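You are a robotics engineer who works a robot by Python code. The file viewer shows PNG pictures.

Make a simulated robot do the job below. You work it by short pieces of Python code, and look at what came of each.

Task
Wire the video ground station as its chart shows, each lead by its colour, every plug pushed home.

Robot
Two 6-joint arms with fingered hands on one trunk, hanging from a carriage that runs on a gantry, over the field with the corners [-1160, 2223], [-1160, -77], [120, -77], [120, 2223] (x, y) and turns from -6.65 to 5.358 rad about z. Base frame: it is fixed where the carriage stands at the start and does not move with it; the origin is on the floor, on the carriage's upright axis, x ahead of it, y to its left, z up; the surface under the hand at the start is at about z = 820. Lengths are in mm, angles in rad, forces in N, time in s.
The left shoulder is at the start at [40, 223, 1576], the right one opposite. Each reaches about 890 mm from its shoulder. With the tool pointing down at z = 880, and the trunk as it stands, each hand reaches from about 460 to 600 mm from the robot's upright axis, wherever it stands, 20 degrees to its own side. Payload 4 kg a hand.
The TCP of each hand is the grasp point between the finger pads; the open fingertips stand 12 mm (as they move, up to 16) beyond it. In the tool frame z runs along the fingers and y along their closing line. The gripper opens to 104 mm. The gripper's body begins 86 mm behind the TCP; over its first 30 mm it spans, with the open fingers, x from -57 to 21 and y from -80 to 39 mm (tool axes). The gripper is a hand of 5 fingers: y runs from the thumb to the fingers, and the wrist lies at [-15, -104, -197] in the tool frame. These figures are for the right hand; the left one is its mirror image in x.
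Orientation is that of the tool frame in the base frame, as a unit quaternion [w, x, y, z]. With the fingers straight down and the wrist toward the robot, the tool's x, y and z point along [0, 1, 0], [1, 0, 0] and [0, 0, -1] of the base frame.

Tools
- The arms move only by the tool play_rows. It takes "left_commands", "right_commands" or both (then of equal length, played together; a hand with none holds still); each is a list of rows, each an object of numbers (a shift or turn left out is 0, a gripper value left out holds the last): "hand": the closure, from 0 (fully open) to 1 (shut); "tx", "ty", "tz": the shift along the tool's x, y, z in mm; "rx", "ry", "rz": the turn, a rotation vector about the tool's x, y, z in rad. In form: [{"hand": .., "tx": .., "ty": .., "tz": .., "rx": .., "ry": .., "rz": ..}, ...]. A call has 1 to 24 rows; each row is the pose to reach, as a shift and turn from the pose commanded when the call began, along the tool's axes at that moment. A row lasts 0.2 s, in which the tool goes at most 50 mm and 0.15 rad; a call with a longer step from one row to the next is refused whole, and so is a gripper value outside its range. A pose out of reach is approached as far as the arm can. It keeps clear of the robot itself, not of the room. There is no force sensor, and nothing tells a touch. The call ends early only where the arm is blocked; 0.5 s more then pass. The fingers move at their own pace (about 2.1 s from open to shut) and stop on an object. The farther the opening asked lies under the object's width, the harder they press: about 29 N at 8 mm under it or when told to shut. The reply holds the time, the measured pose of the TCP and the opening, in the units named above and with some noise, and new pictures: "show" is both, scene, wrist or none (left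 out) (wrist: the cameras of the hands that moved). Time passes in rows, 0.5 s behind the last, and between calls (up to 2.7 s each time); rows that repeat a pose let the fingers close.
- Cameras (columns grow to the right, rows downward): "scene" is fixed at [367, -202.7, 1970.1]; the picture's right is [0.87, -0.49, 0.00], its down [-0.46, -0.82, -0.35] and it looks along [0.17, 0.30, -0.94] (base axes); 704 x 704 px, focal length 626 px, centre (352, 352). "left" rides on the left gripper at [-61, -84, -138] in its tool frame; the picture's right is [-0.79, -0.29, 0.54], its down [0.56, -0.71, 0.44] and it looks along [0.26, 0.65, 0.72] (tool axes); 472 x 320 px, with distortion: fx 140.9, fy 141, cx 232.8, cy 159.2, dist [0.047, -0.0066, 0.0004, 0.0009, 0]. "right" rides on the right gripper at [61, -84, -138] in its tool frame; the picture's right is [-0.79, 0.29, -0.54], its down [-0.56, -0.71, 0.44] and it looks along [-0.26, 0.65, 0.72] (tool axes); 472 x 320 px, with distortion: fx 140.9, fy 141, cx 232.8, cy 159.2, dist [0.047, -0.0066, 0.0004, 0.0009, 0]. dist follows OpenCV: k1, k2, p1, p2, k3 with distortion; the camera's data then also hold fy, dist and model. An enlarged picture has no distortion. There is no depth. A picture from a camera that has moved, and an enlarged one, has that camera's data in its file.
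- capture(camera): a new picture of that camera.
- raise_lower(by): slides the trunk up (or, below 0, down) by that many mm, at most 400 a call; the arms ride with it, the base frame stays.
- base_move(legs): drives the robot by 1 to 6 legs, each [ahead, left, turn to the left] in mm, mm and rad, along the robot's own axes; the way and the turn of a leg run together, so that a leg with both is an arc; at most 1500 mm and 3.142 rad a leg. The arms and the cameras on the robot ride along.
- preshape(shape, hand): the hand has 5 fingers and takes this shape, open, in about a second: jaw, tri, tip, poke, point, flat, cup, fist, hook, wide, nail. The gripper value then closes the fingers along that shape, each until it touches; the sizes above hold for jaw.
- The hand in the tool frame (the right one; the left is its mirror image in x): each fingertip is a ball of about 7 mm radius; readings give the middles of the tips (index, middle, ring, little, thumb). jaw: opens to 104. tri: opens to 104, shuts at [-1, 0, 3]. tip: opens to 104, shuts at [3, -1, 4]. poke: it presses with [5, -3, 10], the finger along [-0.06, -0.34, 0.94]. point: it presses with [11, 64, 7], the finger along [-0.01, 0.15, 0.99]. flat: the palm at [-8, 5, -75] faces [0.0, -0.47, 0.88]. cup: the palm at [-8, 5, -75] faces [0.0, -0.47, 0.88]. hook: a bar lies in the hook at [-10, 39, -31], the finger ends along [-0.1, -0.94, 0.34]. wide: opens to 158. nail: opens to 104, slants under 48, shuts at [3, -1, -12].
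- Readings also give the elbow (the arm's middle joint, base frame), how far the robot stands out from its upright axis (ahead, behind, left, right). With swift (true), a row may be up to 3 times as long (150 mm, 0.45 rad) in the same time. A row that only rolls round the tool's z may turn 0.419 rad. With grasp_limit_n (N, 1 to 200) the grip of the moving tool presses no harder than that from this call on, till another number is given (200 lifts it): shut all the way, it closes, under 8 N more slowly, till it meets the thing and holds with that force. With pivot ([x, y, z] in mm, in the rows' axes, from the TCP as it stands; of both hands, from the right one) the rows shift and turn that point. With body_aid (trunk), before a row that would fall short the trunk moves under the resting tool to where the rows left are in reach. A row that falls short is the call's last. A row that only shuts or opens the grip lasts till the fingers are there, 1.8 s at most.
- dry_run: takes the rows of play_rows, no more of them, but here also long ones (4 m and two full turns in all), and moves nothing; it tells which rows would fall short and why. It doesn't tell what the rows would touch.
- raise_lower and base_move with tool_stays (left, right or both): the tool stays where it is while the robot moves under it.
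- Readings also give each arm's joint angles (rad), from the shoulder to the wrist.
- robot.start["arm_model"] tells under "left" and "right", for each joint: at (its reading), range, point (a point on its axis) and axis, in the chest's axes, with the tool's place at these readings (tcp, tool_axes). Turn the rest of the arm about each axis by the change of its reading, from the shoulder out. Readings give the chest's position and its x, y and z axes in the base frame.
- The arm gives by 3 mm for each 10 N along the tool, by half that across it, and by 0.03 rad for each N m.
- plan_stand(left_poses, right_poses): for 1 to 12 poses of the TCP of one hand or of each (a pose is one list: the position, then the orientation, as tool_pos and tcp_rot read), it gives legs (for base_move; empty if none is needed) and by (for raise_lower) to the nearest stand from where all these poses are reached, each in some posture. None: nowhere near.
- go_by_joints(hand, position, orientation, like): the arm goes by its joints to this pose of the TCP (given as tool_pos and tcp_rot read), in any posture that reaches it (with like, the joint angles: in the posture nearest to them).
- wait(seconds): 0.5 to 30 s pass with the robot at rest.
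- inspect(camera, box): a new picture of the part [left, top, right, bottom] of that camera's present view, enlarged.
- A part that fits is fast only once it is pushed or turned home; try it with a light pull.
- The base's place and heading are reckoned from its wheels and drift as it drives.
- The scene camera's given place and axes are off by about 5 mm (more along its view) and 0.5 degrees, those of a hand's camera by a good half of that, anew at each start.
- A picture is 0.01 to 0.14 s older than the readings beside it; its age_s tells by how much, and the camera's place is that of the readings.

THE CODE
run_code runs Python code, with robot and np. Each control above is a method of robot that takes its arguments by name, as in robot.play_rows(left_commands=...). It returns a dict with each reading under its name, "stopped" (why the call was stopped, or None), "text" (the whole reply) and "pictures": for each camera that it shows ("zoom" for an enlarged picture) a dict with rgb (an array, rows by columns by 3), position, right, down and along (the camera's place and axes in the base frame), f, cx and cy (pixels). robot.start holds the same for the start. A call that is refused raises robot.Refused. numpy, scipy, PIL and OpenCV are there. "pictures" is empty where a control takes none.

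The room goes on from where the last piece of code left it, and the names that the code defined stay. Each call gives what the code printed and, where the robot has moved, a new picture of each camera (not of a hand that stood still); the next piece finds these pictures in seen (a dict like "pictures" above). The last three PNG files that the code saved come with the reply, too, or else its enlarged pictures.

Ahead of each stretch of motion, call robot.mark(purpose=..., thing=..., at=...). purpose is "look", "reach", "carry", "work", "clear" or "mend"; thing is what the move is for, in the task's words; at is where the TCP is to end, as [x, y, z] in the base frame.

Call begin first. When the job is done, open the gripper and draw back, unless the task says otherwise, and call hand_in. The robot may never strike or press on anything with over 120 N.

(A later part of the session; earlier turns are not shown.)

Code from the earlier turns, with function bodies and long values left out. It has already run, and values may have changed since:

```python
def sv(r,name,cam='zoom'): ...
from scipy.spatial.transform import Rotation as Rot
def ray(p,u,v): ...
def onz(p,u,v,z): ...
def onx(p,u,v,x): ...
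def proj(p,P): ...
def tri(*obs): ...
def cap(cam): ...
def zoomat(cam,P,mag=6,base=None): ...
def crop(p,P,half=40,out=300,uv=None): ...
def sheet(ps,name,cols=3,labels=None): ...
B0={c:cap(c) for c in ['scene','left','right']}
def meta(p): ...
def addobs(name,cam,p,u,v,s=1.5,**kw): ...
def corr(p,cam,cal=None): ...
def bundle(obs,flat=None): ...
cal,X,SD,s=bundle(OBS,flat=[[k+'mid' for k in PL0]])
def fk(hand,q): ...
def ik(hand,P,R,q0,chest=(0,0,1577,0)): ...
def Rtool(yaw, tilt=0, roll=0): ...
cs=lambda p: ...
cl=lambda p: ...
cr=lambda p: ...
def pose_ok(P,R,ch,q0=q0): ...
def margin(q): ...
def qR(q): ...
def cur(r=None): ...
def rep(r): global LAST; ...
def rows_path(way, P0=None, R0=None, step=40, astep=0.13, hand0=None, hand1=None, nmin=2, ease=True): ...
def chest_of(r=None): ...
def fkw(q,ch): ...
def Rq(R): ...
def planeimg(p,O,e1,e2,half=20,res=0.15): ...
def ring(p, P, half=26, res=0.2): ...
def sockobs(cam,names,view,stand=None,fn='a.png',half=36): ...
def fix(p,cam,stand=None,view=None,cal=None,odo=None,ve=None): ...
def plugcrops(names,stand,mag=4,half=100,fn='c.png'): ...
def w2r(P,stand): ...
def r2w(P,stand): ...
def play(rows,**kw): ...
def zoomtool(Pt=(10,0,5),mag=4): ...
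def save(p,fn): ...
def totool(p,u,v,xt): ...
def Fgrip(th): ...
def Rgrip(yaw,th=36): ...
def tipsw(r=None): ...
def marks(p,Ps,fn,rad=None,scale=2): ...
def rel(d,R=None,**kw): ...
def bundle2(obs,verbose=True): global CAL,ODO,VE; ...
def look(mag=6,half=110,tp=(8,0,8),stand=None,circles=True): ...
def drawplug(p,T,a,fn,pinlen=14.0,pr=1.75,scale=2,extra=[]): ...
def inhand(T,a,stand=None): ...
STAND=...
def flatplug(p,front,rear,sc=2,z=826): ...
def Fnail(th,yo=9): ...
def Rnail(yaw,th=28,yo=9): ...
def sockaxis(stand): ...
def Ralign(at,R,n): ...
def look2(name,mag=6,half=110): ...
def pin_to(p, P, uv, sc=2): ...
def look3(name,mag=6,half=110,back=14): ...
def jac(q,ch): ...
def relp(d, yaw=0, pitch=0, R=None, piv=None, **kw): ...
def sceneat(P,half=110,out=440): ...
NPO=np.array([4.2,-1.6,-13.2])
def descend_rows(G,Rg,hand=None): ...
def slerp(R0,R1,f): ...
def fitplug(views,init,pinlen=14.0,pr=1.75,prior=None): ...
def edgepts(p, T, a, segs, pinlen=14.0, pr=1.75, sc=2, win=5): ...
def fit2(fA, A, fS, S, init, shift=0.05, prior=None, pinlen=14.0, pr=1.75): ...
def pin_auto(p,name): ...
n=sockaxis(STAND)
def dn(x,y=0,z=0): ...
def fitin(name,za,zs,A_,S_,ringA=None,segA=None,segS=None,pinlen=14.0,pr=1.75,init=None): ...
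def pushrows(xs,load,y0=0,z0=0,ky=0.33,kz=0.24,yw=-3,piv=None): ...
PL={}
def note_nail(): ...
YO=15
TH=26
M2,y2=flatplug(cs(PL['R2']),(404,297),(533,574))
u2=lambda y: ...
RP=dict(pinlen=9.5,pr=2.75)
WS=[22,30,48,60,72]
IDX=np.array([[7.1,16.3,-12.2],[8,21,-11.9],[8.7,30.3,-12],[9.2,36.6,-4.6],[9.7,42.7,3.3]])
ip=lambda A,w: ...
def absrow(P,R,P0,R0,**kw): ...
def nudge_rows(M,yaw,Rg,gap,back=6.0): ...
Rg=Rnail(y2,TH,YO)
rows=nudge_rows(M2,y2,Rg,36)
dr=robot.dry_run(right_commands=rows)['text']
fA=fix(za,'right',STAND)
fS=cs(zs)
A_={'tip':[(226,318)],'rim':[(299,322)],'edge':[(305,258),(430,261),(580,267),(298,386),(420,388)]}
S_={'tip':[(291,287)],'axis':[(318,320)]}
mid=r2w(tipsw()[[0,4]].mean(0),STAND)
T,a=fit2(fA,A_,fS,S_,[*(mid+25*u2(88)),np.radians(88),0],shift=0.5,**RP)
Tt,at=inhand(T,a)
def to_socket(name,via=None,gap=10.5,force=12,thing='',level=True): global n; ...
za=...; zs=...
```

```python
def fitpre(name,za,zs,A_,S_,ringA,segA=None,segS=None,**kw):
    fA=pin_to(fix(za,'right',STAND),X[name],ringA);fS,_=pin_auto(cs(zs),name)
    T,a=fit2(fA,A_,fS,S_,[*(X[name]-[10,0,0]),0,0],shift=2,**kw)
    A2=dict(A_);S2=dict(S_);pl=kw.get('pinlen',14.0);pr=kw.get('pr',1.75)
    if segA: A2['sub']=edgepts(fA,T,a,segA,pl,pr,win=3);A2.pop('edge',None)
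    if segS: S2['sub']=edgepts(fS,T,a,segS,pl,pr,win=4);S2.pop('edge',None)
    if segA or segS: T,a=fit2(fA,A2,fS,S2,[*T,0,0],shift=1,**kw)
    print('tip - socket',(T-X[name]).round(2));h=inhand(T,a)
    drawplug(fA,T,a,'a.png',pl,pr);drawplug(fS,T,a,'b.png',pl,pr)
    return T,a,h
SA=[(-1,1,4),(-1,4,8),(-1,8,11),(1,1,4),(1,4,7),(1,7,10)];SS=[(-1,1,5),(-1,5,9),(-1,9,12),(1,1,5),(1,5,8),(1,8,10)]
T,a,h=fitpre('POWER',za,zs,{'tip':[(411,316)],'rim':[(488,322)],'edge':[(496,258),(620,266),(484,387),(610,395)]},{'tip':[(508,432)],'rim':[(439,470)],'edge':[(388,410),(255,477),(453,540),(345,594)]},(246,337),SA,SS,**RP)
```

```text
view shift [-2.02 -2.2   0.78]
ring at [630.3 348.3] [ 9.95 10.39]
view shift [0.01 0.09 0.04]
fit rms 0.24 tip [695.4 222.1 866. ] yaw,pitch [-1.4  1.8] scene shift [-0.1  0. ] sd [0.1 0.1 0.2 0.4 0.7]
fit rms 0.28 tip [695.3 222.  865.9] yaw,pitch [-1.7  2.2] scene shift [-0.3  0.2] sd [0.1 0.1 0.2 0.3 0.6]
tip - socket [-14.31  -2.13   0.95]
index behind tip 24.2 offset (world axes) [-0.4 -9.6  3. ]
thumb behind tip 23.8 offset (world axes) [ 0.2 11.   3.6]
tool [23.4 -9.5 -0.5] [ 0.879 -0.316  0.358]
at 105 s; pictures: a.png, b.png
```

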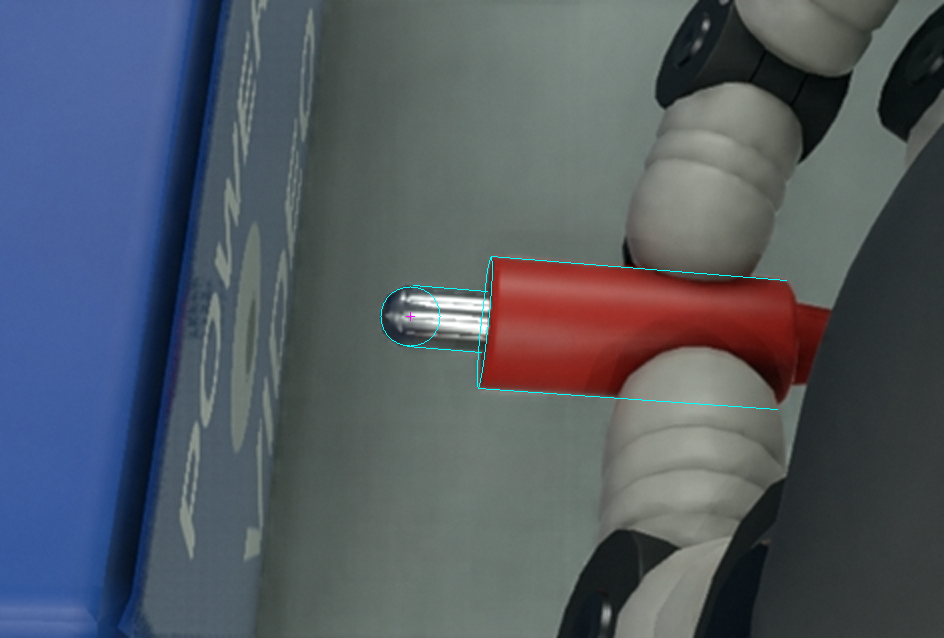

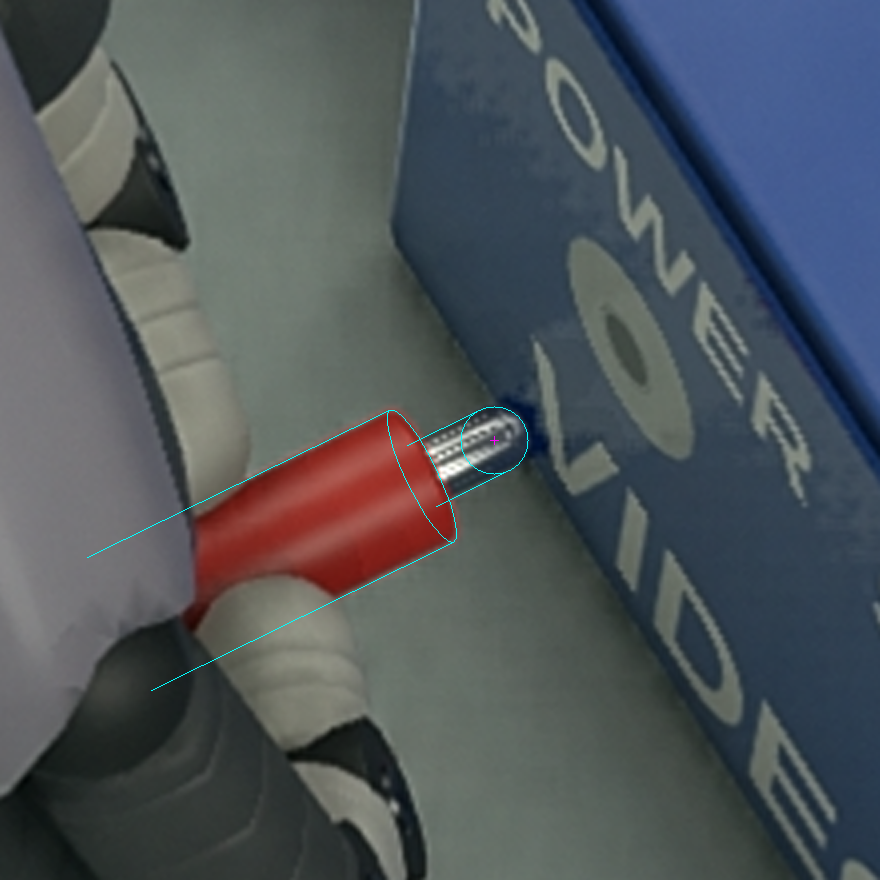

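```python
Tt,at=h
PMg=Tt-24*at+cur()[1].T@np.array([0,0,1.5])
robot.mark(purpose='work',thing='red lead, first plug, into tuner POWER',at=[692,223,856])
Pb=cur()[0]
r=play([relp(dn(4,1.2,-0.6),1,piv=PMg),relp(dn(8.5,1.7,-0.9),1.2,piv=PMg),relp(dn(12.5,1.7,-0.9),1.2,piv=PMg),relp(dn(15.5,1.7,-0.6),1.2,0.5,piv=PMg),relp(dn(17.3,1.9,0.3),1.2,2.5,piv=PMg)])
print(cur()[0]-Pb)
za,zs=look3('POWER')
```

```text
t 106.4 stopped None P [687.  224.  854.2] open 5.1 base [119.1, 701.3, -0.001] chest [117.6, 700.2, 1378.2]
  axes x [ 0.842 -0.328  0.428] y [-0.324 -0.942 -0.084] q [0.422, 0.161, 0.0, 0.962, -0.55, -1.222, 2.168]
  tips [[6.2, 7.1, -11.4], [-9.1, -2.1, -58.4], [-26.9, -3.7, -65.3], [-43.4, -6.7, -70.5], [-1.3, -12.3, -13.2]]
[16.   2.2 -1.4]
socket [321. 316.] 10mm out [428. 319.]
socket [588. 366.] 10mm out [483. 419.]
at 106 s; pictures: scene, right, a.png, b.png
```

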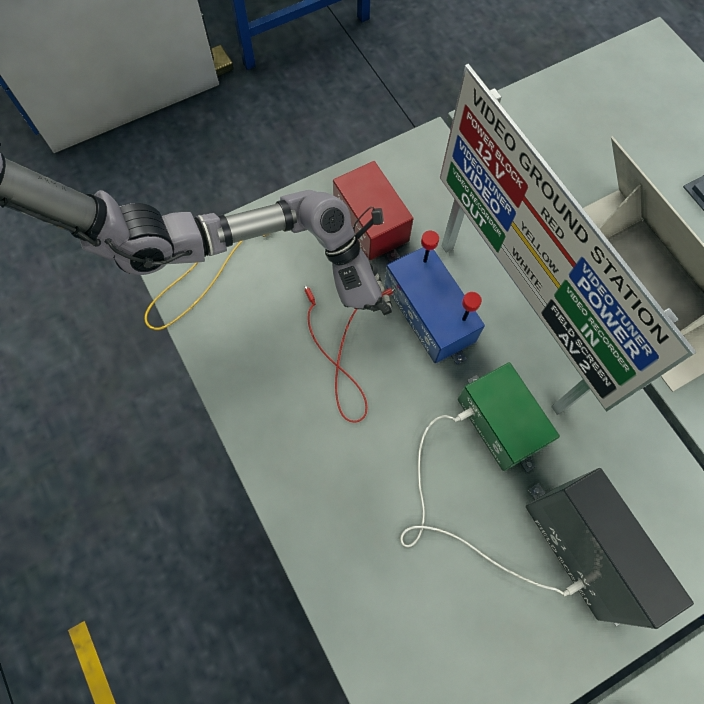

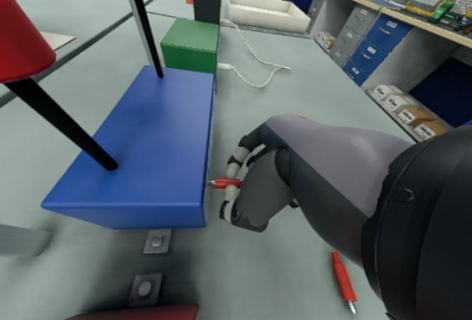

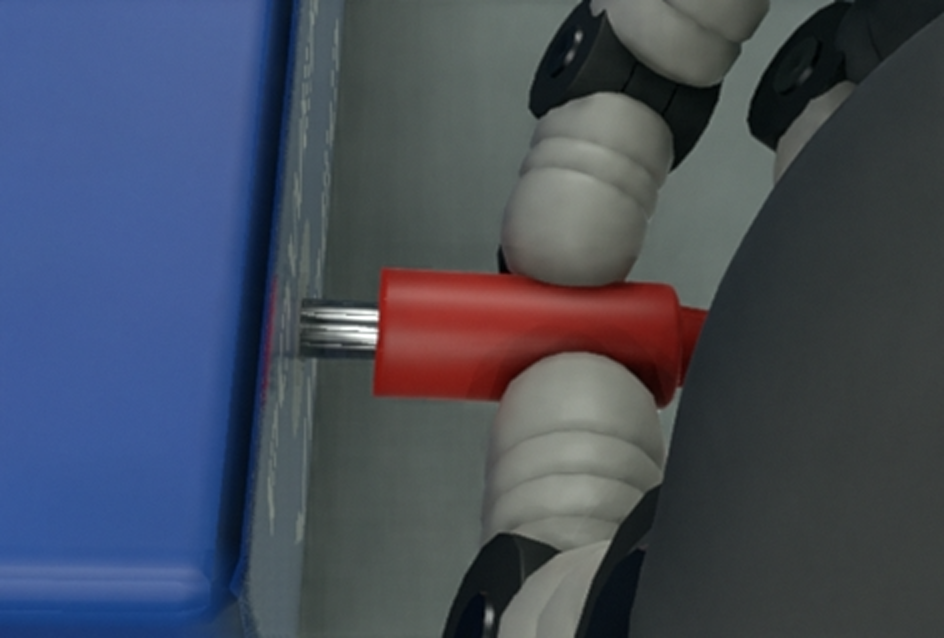

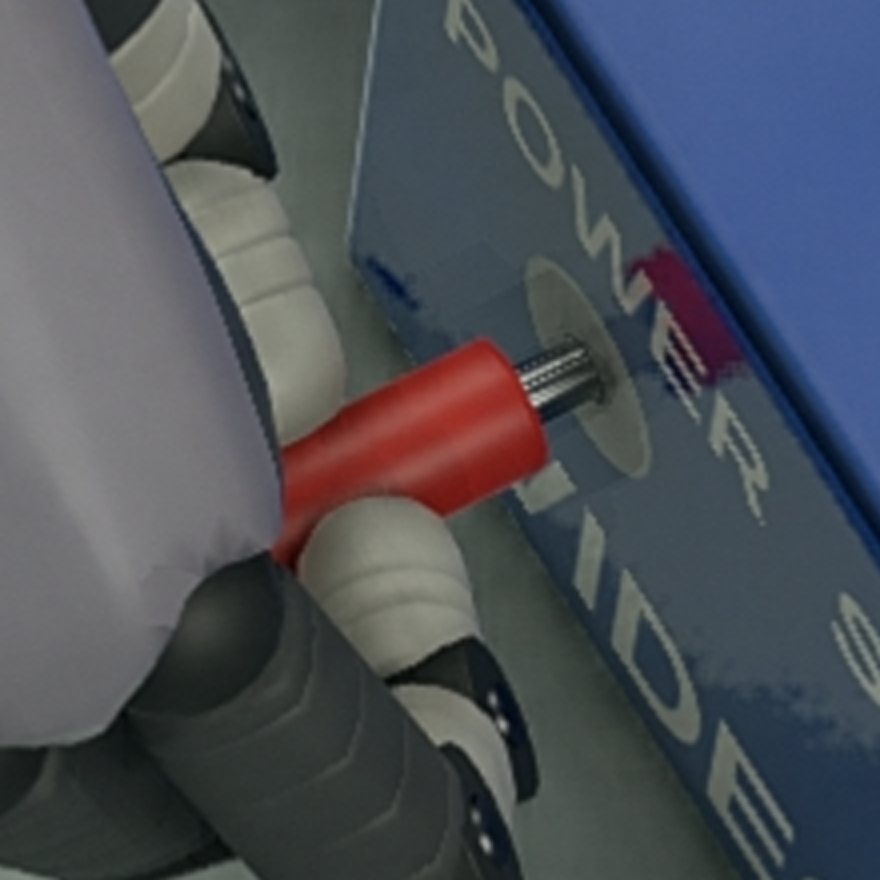

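```python
T,a,h=fitin('POWER',za,zs,{'rim':[(378,332)],'axis':[(305,328),(372,331)],'edge':[(386,268),(495,274),(377,395),(490,400)]},{'rim':[(528,398)],'axis':[(590,371)],'edge':[(480,338),(350,405),(546,467),(450,515)]},ringA=(299,330),segA=SA,segS=[(-1,1,5),(-1,5,9),(-1,9,12),(1,4,6),(1,6,8),(1,8,10)],**RP)
```

```text
view shift [-1.98 -1.29  0.5 ]
fit rms 0.13 tip [708.9 223.9 864.9] yaw,pitch [-1.2 -0. ] scene shift [0. 0.] sd [0.1 0.1 0.2 0.3 0.8]
fit rms 0.3 tip [708.9 223.8 864.9] yaw,pitch [-1.6  0.2] scene shift [0.1 0.2] sd [0.1 0.1 0.2 0.3 0.6]
tip - socket [-0.66 -0.38 -0.01] front - socket [-7.41 -0.19 -0.03] rear grip - socket [-26.4    0.34  -0.08]
index behind tip 22.4 offset (world axes) [-0.3 -9.   1.7]
thumb behind tip 23.8 offset (world axes) [ 0.3 11.9  1.7]
tool [21.9 -7.9 -0.8] [ 0.853 -0.296  0.43 ]
at 106 s; pictures: a.png, b.png
```

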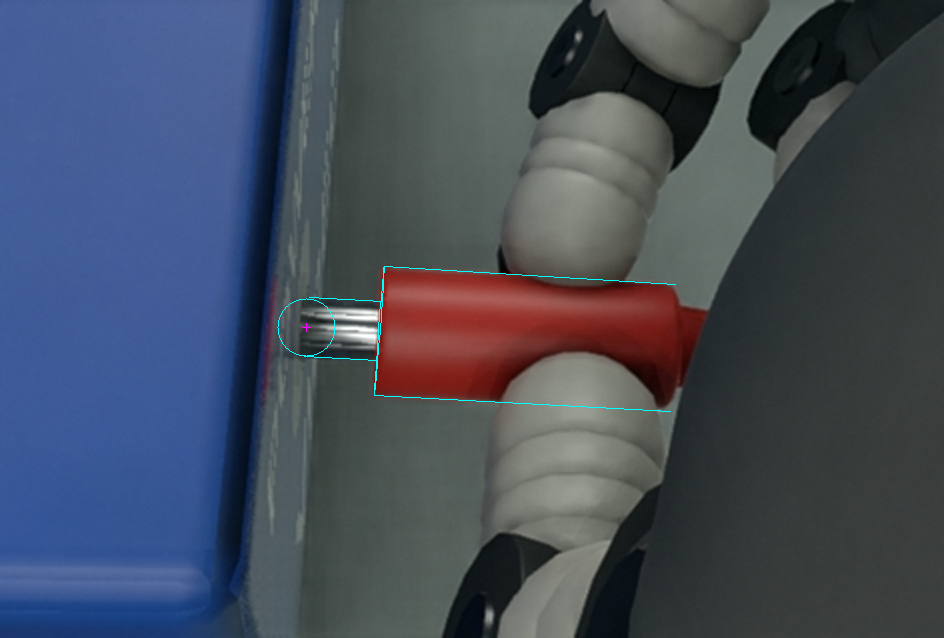

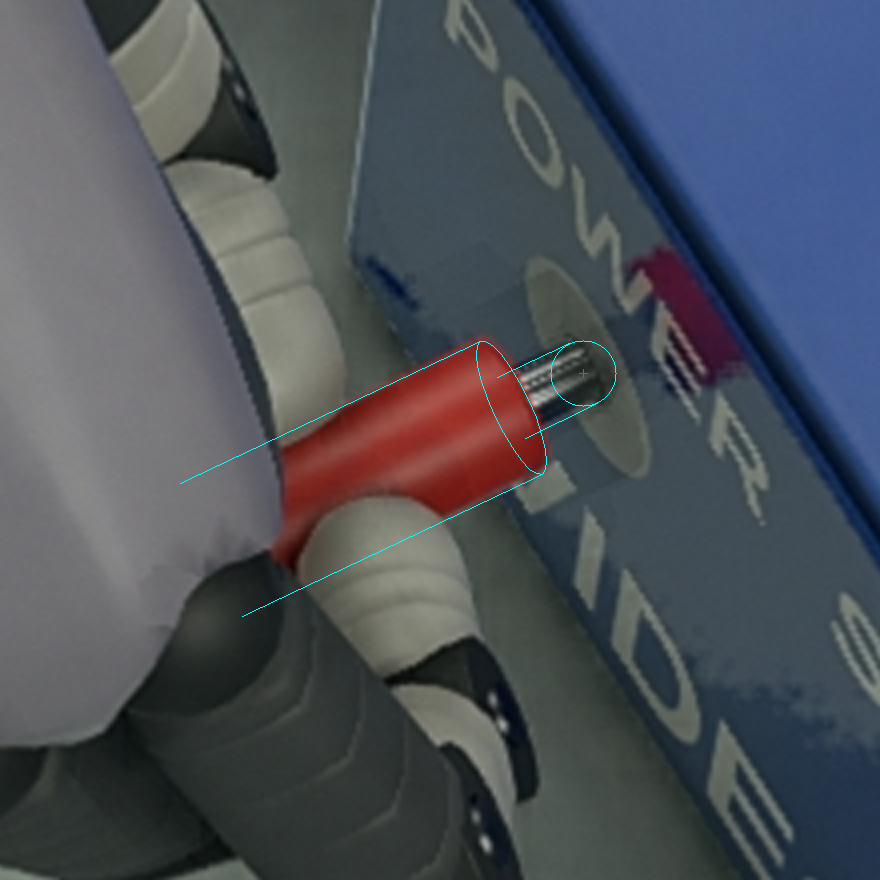

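```python
Pb=cur()[0]
rows=pushrows([0.5,3,5.5,8.5,11.3],4.2,-0.3,0.2,kz=0.3,yw=-1.5,piv=PMg)
rows.append(relp(dn(14,-0.3+0.33*6.9,0.2+0.3*6.9),-1.5,piv=PMg,hand=1.0))
r=play(rows,grasp_limit_n=26)
print(cur()[0]-Pb)
za,zs=look3('POWER')
```

```text
t 108.1 stopped None P [697.8 223.5 855.2] open 2.6 base [119.1, 701.2, -0.001] chest [116.1, 698.2, 1376.9]
  axes x [ 0.833 -0.35   0.428] y [-0.351 -0.933 -0.08 ] q [0.478, 0.152, 0.0, 0.876, -0.571, -1.216, 2.206]
  tips [[6.2, 7.1, -11.4], [-9.8, -1.7, -59.6], [-27.1, -3.6, -66.2], [-43.4, -6.7, -70.5], [-4.0, -10.6, -14.1]]
[10.8 -0.5  1. ]
socket [325. 320.] 10mm out [431. 321.]
socket [588. 366.] 10mm out [483. 419.]
at 108 s; pictures: scene, right, a.png, b.png
```

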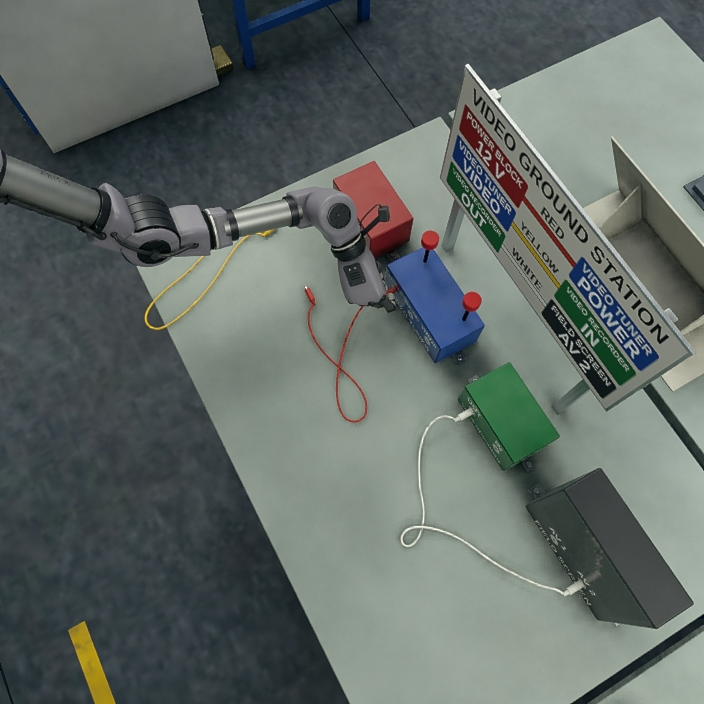

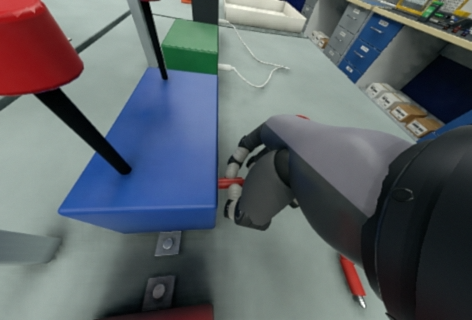

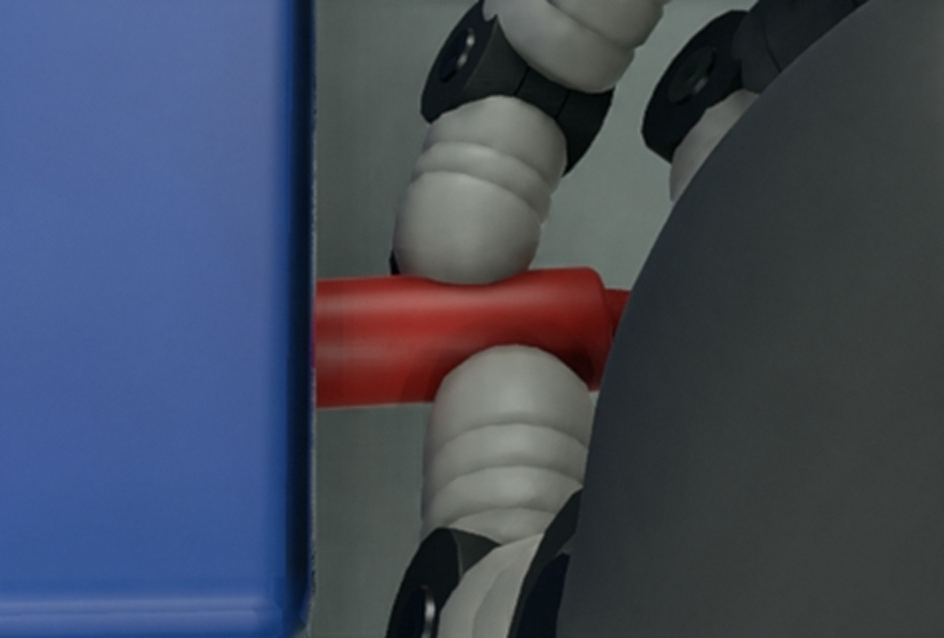

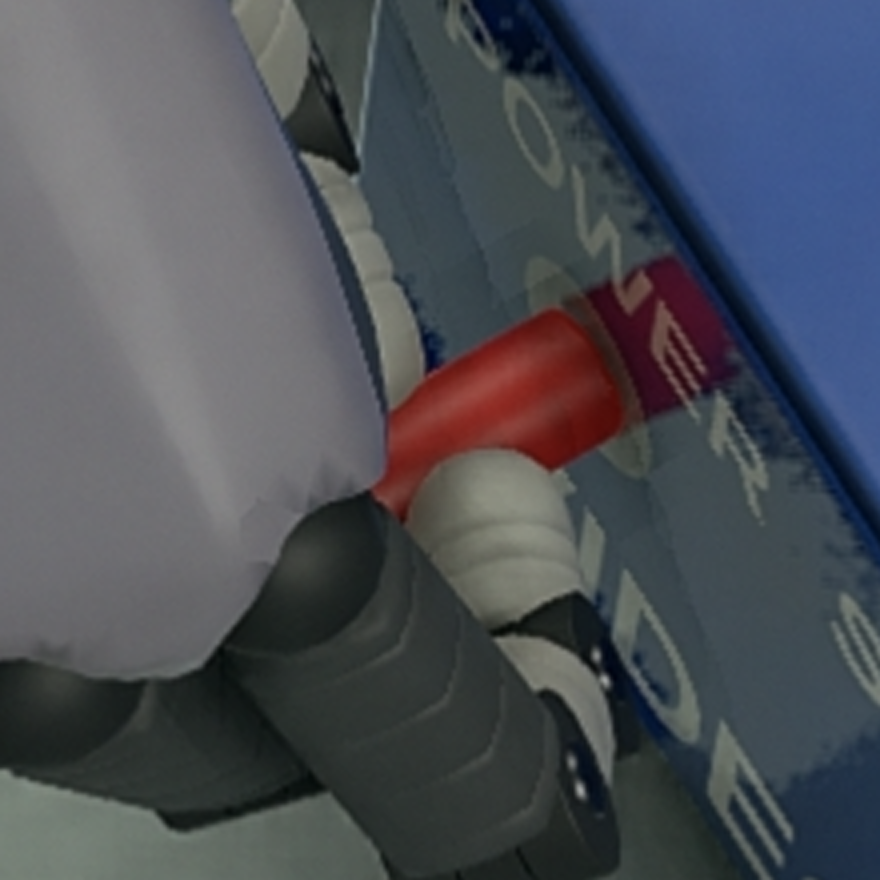

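```python
Pb=cur()[0]
robot.mark(purpose='work',thing='red plug in tuner POWER, press and light pull',at=[694,224,855])
r=play([rel([0.5,1.6,0]),rel([1.8,3.0,0.4]),rel([1.8,3.0,0.4]),rel([-3,1,-1.2]),rel([-7,-0.6,-2.6]),rel([-9.8,-1.0,-2.9])])
print(cur()[0]-Pb)
za,zs=look3('POWER')
Q=onz(cs(B0['scene']),311,297,826);PL['R1']=sceneat(Q);marks(cs(PL['R1']),[],'c.png')
```

```text
t 109.7 stopped None P [694.1 224.2 856. ] open 2.0 base [119.2, 701.3, -0.001] chest [118.1, 698.4, 1377.9]
  axes x [ 0.832 -0.349  0.43 ] y [-0.348 -0.934 -0.084] q [0.457, 0.152, 0.0, 0.906, -0.567, -1.22, 2.203]
  tips [[6.6, 7.3, -11.6], [-9.8, -1.7, -59.6], [-27.1, -3.6, -66.2], [-43.4, -6.7, -70.5], [-1.0, -11.4, -12.5]]
[-3.7  0.7  0.8]
socket [321. 322.] 10mm out [429. 322.]
socket [588. 366.] 10mm out [483. 419.]
at 110 s; pictures: scene, a.png, b.png, c.png
```

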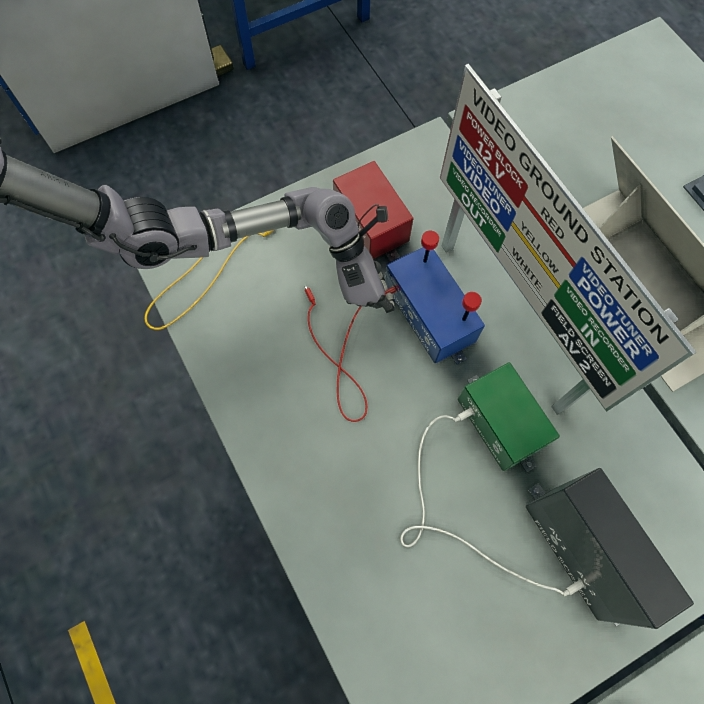

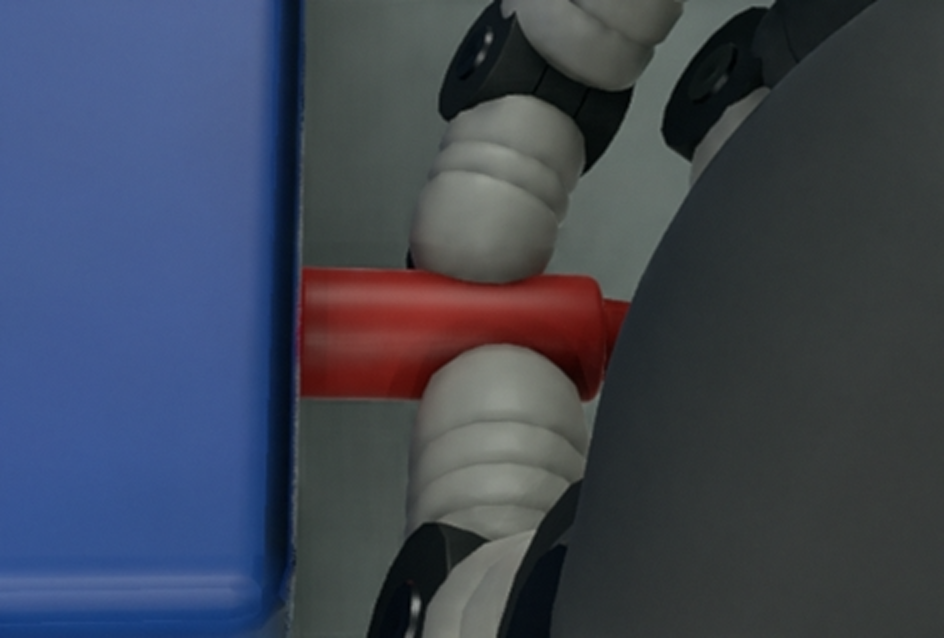

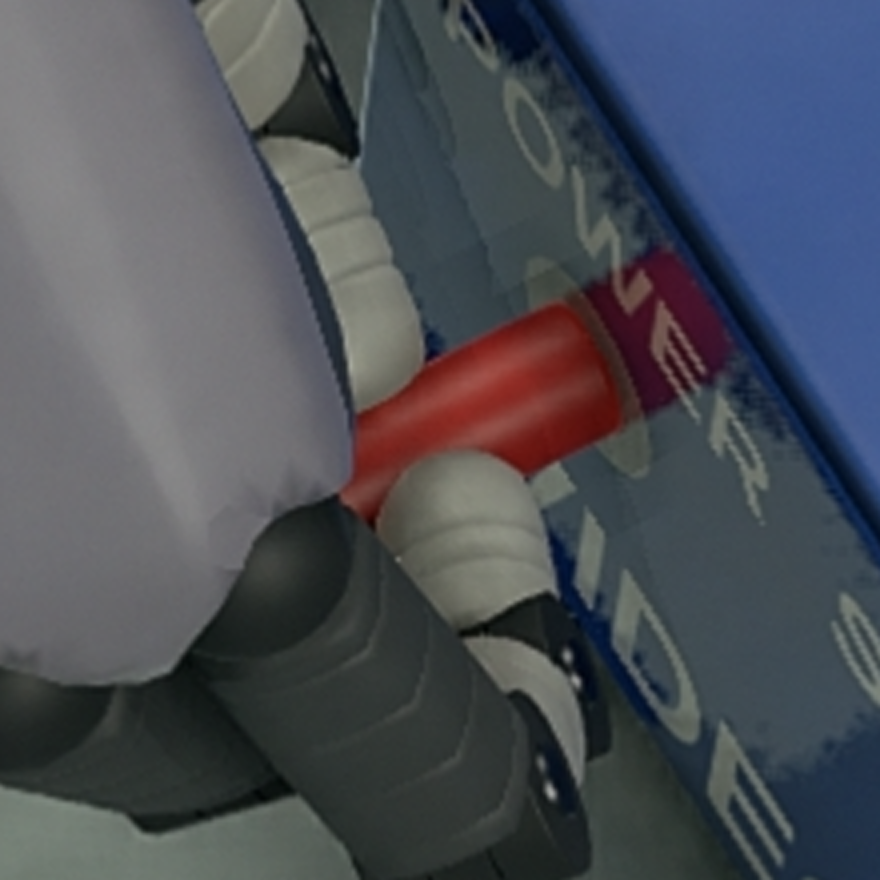

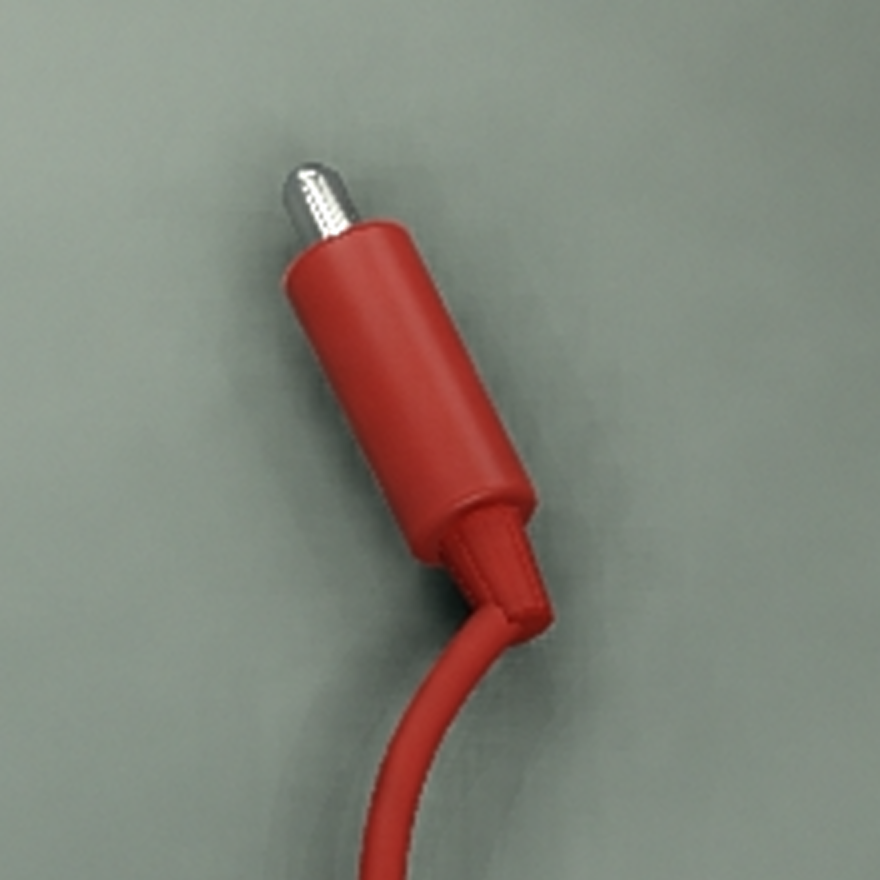

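View /tmp

```text
4.0K	/tmp
```

```python
import inspect as _i
n=sockaxis(STAND)
P,R=cur()
robot.mark(purpose='clear',thing='red plug in POWER',at=[float(P[0]-14),float(P[1]),float(P[2]+55)])
h22=1-22/104
rows=[dict(hand=h22),dict(hand=h22),rel([0,0,8],hand=h22),rel([-1,0,24],hand=h22),rel([-6,0,42],hand=h22),rel([-14,0,55],hand=h22)]
play(rows,grasp_limit_n=200)
zs=sceneat(X['POWER']-[14,0,0]);marks(cs(zs),[X['POWER']],'b.png')
b=fix(cap('right'),'right',STAND);za=zoomat('right',X['POWER']-[14,0,0],5,b);marks(fix(za,'right',STAND),[X['POWER']],'a.png')
zz=sceneat(np.array([561,300,826]),half=250,out=500);marks(cs(zz),[],'c.png')
```

```text
t 112.4 stopped None P [679.3 224.6 909.8] open 23.1 base [119.1, 701.3, -0.001] chest [118.0, 698.5, 1377.9]
  axes x [ 0.832 -0.349  0.432] y [-0.348 -0.934 -0.084] q [0.384, 0.175, 0.0, 1.201, -0.511, -1.408, 2.084]
  tips [[7.0, 17.4, -11.9], [-10.1, -2.9, -47.5], [-26.7, -6.9, -55.8], [-42.0, -10.6, -61.8], [-0.3, -18.7, -12.9]]
at 112 s; pictures: scene, right, b.png, a.png, c.png
```

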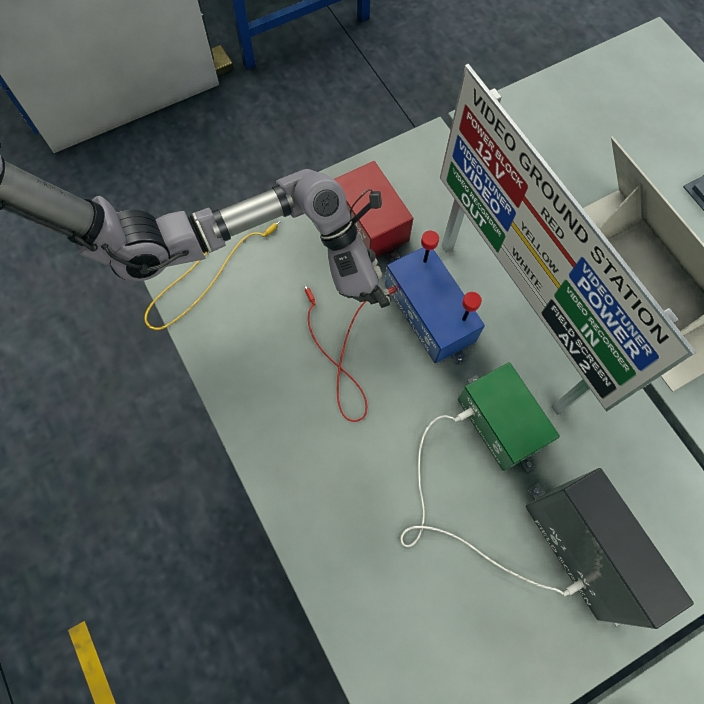

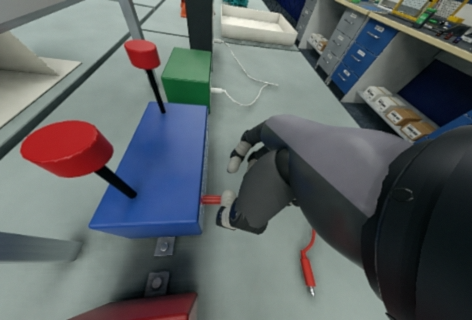

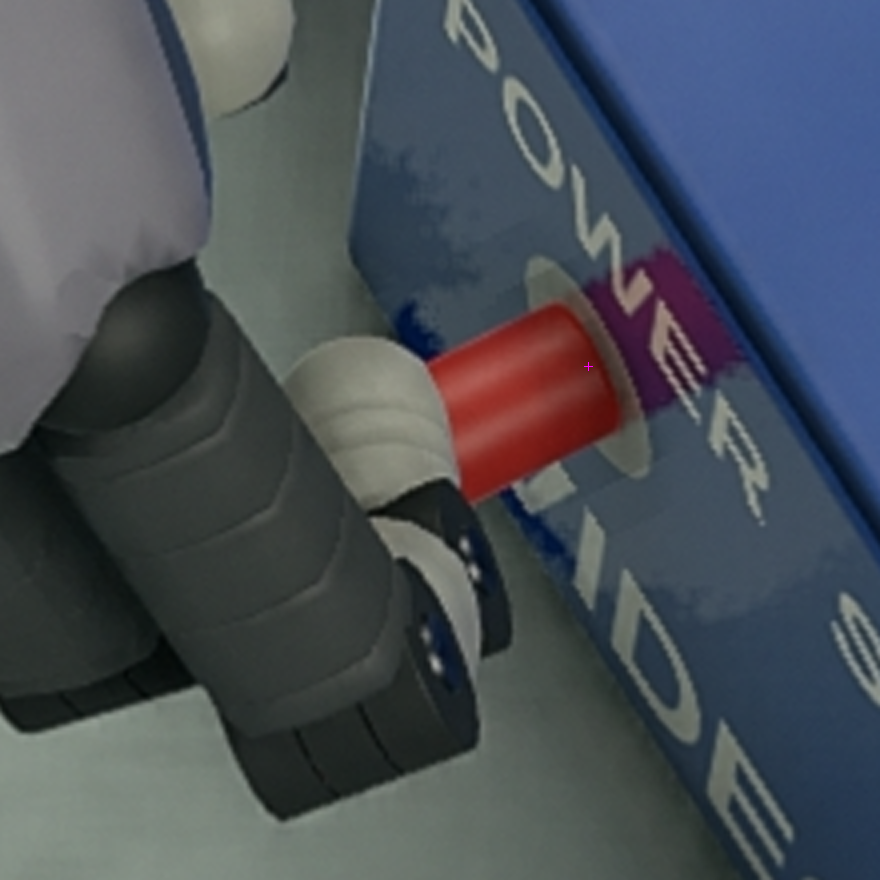

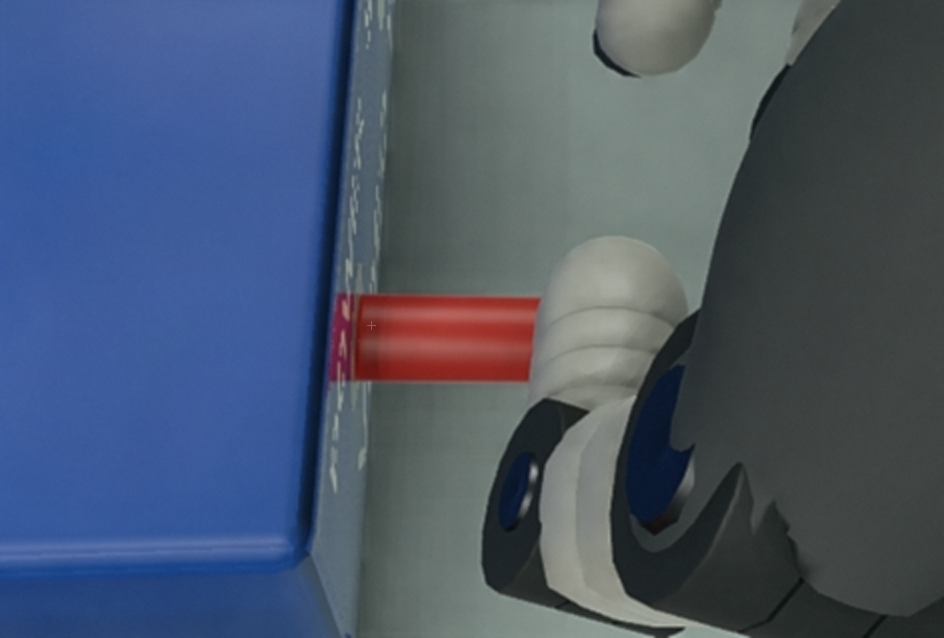

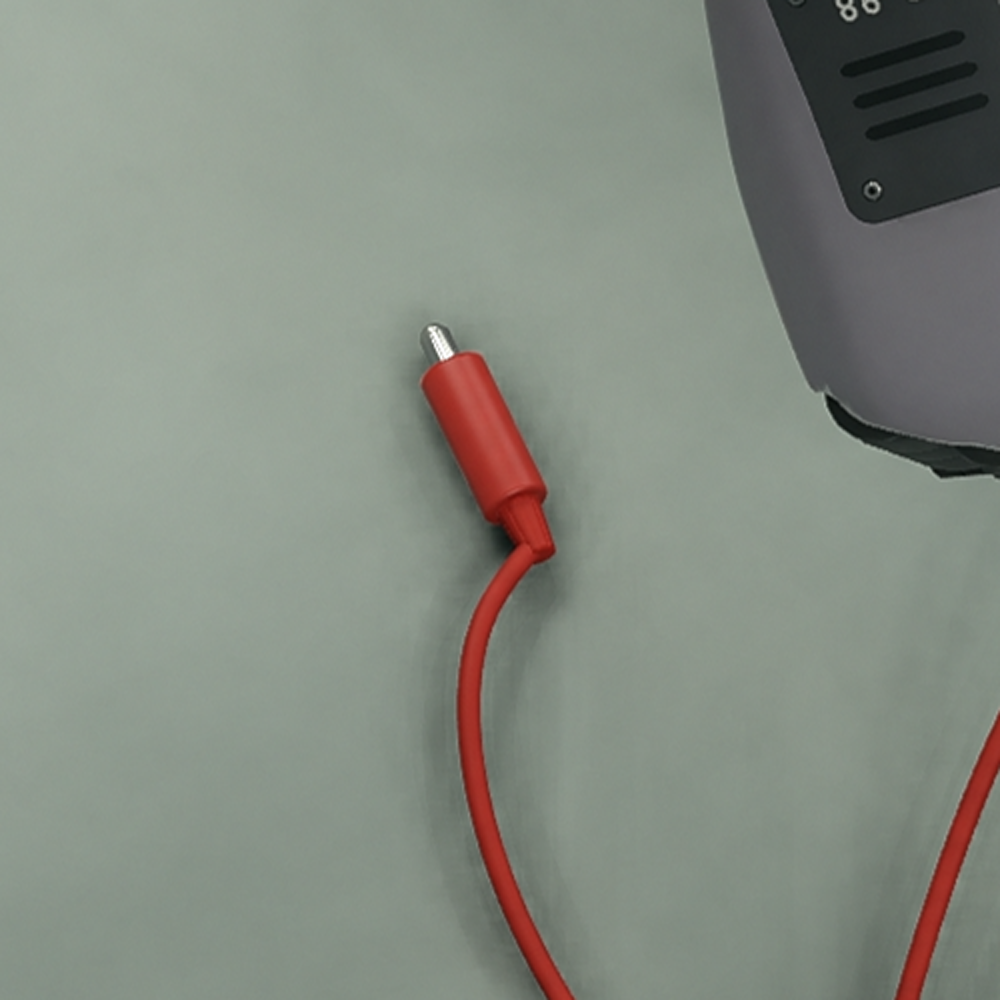

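```python
M,yaw=flatplug(cs(zz),(452,369),(516,504))
M2_,yaw2_=flatplug(cs(PL['R1']),(347,257),(474,529))
M=(M+M2_)/2;yaw=(yaw+yaw2_)/2
ax=u2(yaw)
drawplug(cs(zz),M+(14+9.5-2.75)*ax,ax,'c.png',9.5,2.75)
print(TH,YO,NPO)
Rg=Rnail(yaw,TH,YO)
G=w2r(M-5.5*ax,STAND);G[2]=825.3
H=G+[0,0,58]-Rg@NPO
P,R=cur()
way=[((P+H)/2+[0,0,25],slerp(R,Rg,0.5)),(H,Rg)]
rows=rows_path(way,step=35,astep=0.135,hand1=h22)
print(len(rows),robot.dry_run(right_commands=rows)['text'],H)
print(Rg)
```

```text
mid [564.2 312.  826. ] yaw 85.3 len 27.9
mid [564.  311.8 826. ] yaw 85.0 len 28.0
26 15 [  4.2  -1.6 -13.2]
14 every row is in reach
right fingertips at the last pose, as now bent (base frame): [[581.0, 304.0, 882.0], [554.0, 280.0, 909.0], [545.0, 265.0, 910.0], [536.0, 249.0, 909.0], [545.0, 309.0, 883.0]] [563.422 308.856 869.478]
[[ 0.332  0.941  0.062]
 [ 0.843 -0.325  0.429]
 [ 0.423 -0.09  -0.901]]
at 112 s; pictures: scene, c.png
```

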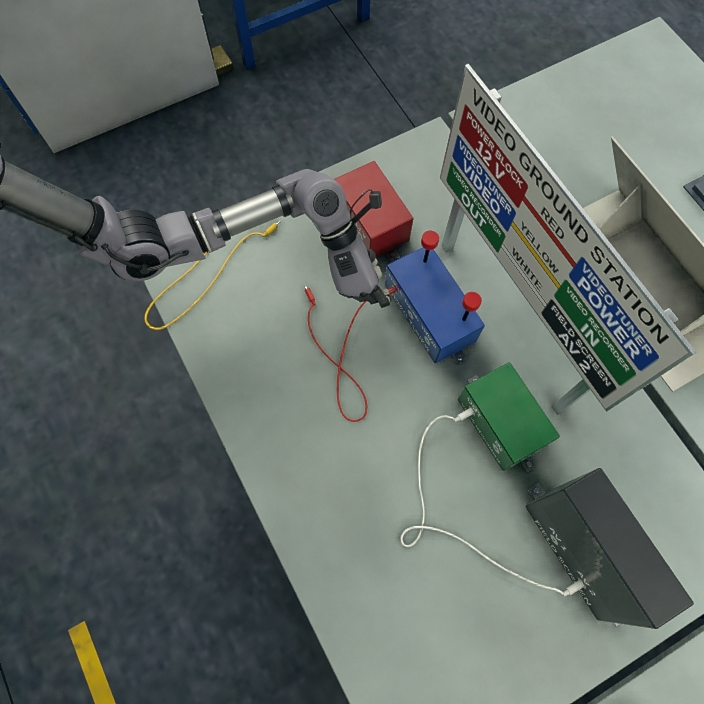

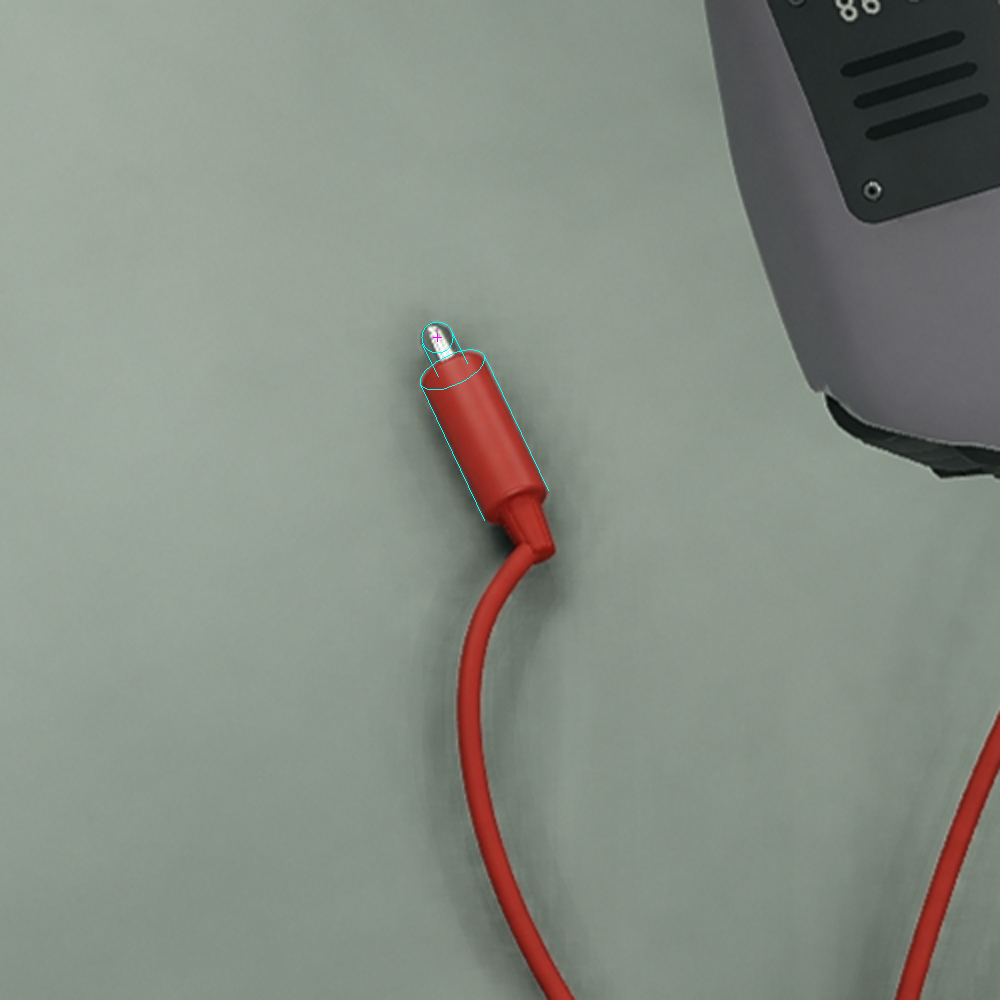

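```python
robot.mark(purpose='reach',thing='second red plug',at=[float(v) for v in (G-Rg@NPO)])
play(rows)
b=fix(cap('right'),'right',STAND)
za=zoomat('right',M,4,b)
drawplug(fix(za,'right',STAND),M+(14+9.5-2.75)*ax,ax,'a.png',9.5,2.75,extra=[r2w(t,STAND) for t in tipsw()[[0,4]]])
print(tipsw()[[0,4]].round(1),G)
```

```text
t 115.7 stopped None P [562.8 309.2 869.3] open 23.1 base [119.1, 701.3, -0.001] chest [118.0, 698.6, 1377.9]
  axes x [0.329 0.842 0.427] y [ 0.943 -0.32  -0.093] q [-0.187, 0.578, 0.0, 1.77, 0.679, -0.874, 0.564]
  tips [[7.0, 17.4, -11.9], [-10.4, -2.9, -48.2], [-26.7, -6.9, -55.8], [-42.0, -10.6, -61.8], [-0.3, -18.7, -12.9]]
[[580.8 304.4 881.4]
 [544.3 309.3 882.5]] [562.495 307.261 825.3  ]
at 116 s; pictures: scene, right, a.png
```

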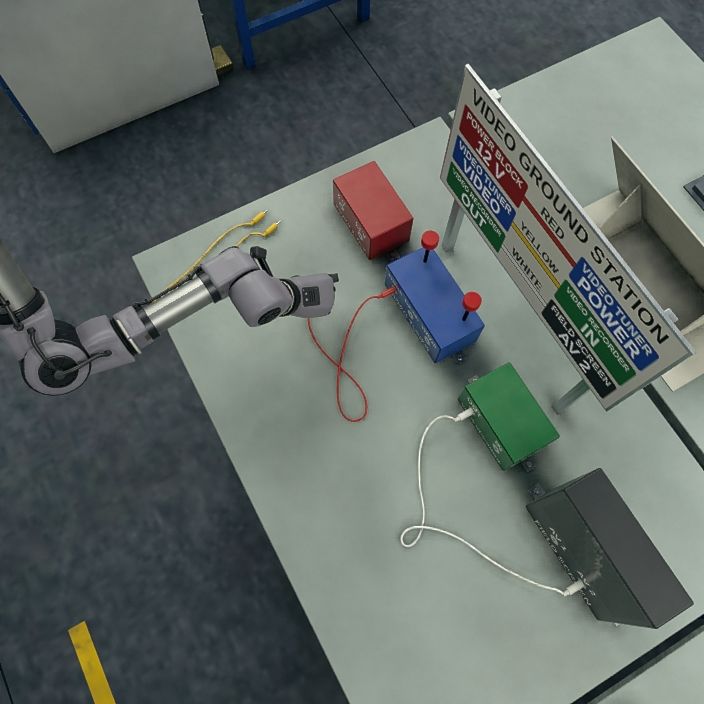

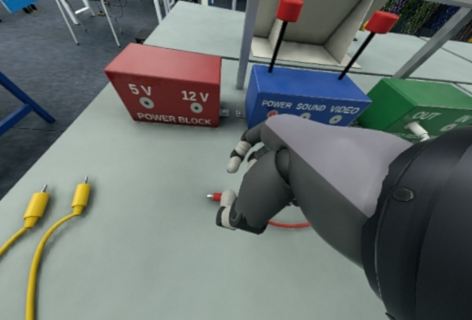

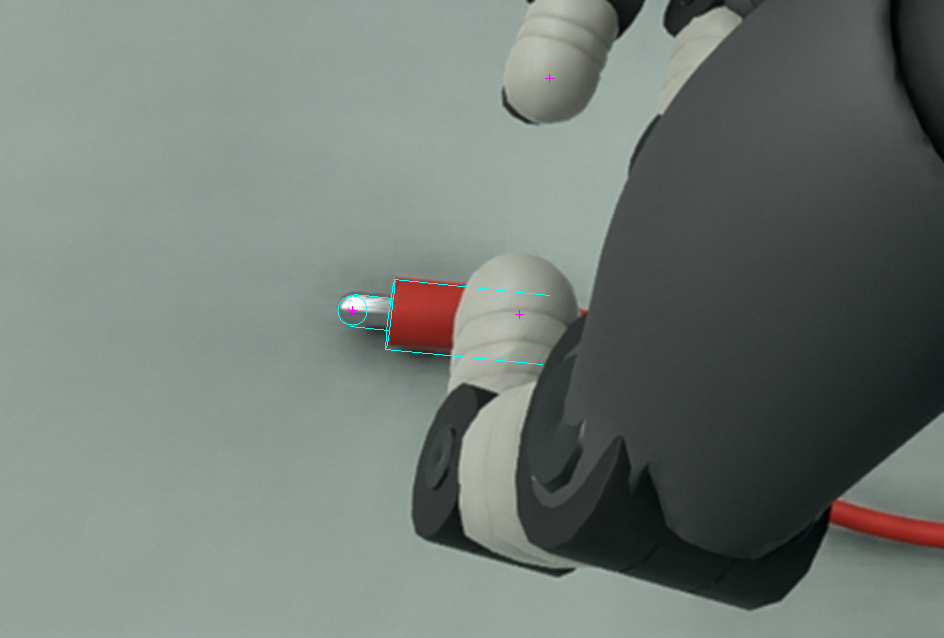

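```python
rows=descend_rows(G,Rg)
for r_ in rows: r_['hand']=h22
play(rows)
print(tipsw()[[0,4]].round(1))
play([dict(hand=1.0)],grasp_limit_n=5)
P,R=cur()
robot.mark(purpose='carry',thing='second red plug',at=[float(P[0]),float(P[1]),float(P[2]+40)])
play([rel([0,0,z],hand=1.0) for z in (5,13,21,30,40)],grasp_limit_n=5)
za,zs=look(6,110,(10,-3,-8))
```

```text
t 116.9 stopped None P [563.9 307.5 813.7] open 23.4 base [119.1, 701.3, -0.001] chest [118.0, 698.4, 1378.1]
  axes x [0.332 0.843 0.422] y [ 0.941 -0.328 -0.084] q [-0.138, 0.476, 0.0, 1.592, 0.667, -0.785, 0.422]
  tips [[7.0, 17.4, -11.9], [-10.4, -2.9, -48.2], [-26.7, -6.9, -55.8], [-42.0, -10.6, -61.8], [1.1, -19.0, -13.2]]
[[581.8 302.6 825.9]
 [545.5 309.1 827.7]]
t 117.6 stopped None P [563.8 308.3 815. ] open 13.5 base [119.1, 701.3, -0.001] chest [118.1, 698.3, 1377.9]
  axes x [0.333 0.844 0.42 ] y [ 0.94  -0.33  -0.084] q [-0.138, 0.476, 0.0, 1.592, 0.663, -0.784, 0.422]
  tips [[6.8, 9.9, -11.7], [-10.4, -2.9, -48.2], [-26.7, -6.9, -55.8], [-42.0, -10.6, -61.8], [2.5, -15.2, -12.7]]
t 119.0 stopped None P [564.9 307.5 853.2] open 6.9 base [119.1, 701.3, -0.001] chest [117.9, 698.4, 1377.9]
  axes x [0.337 0.844 0.417] y [ 0.939 -0.331 -0.088] q [-0.173, 0.536, 0.0, 1.721, 0.649, -0.852, 0.531]
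  tips [[7.1, 8.7, -12.4], [-9.7, -3.3, -52.4], [-27.8, -6.1, -60.9], [-41.5, -9.4, -65.7], [0.1, -14.0, -13.3]]
at 119 s; pictures: scene, right, a.png, b.png
```

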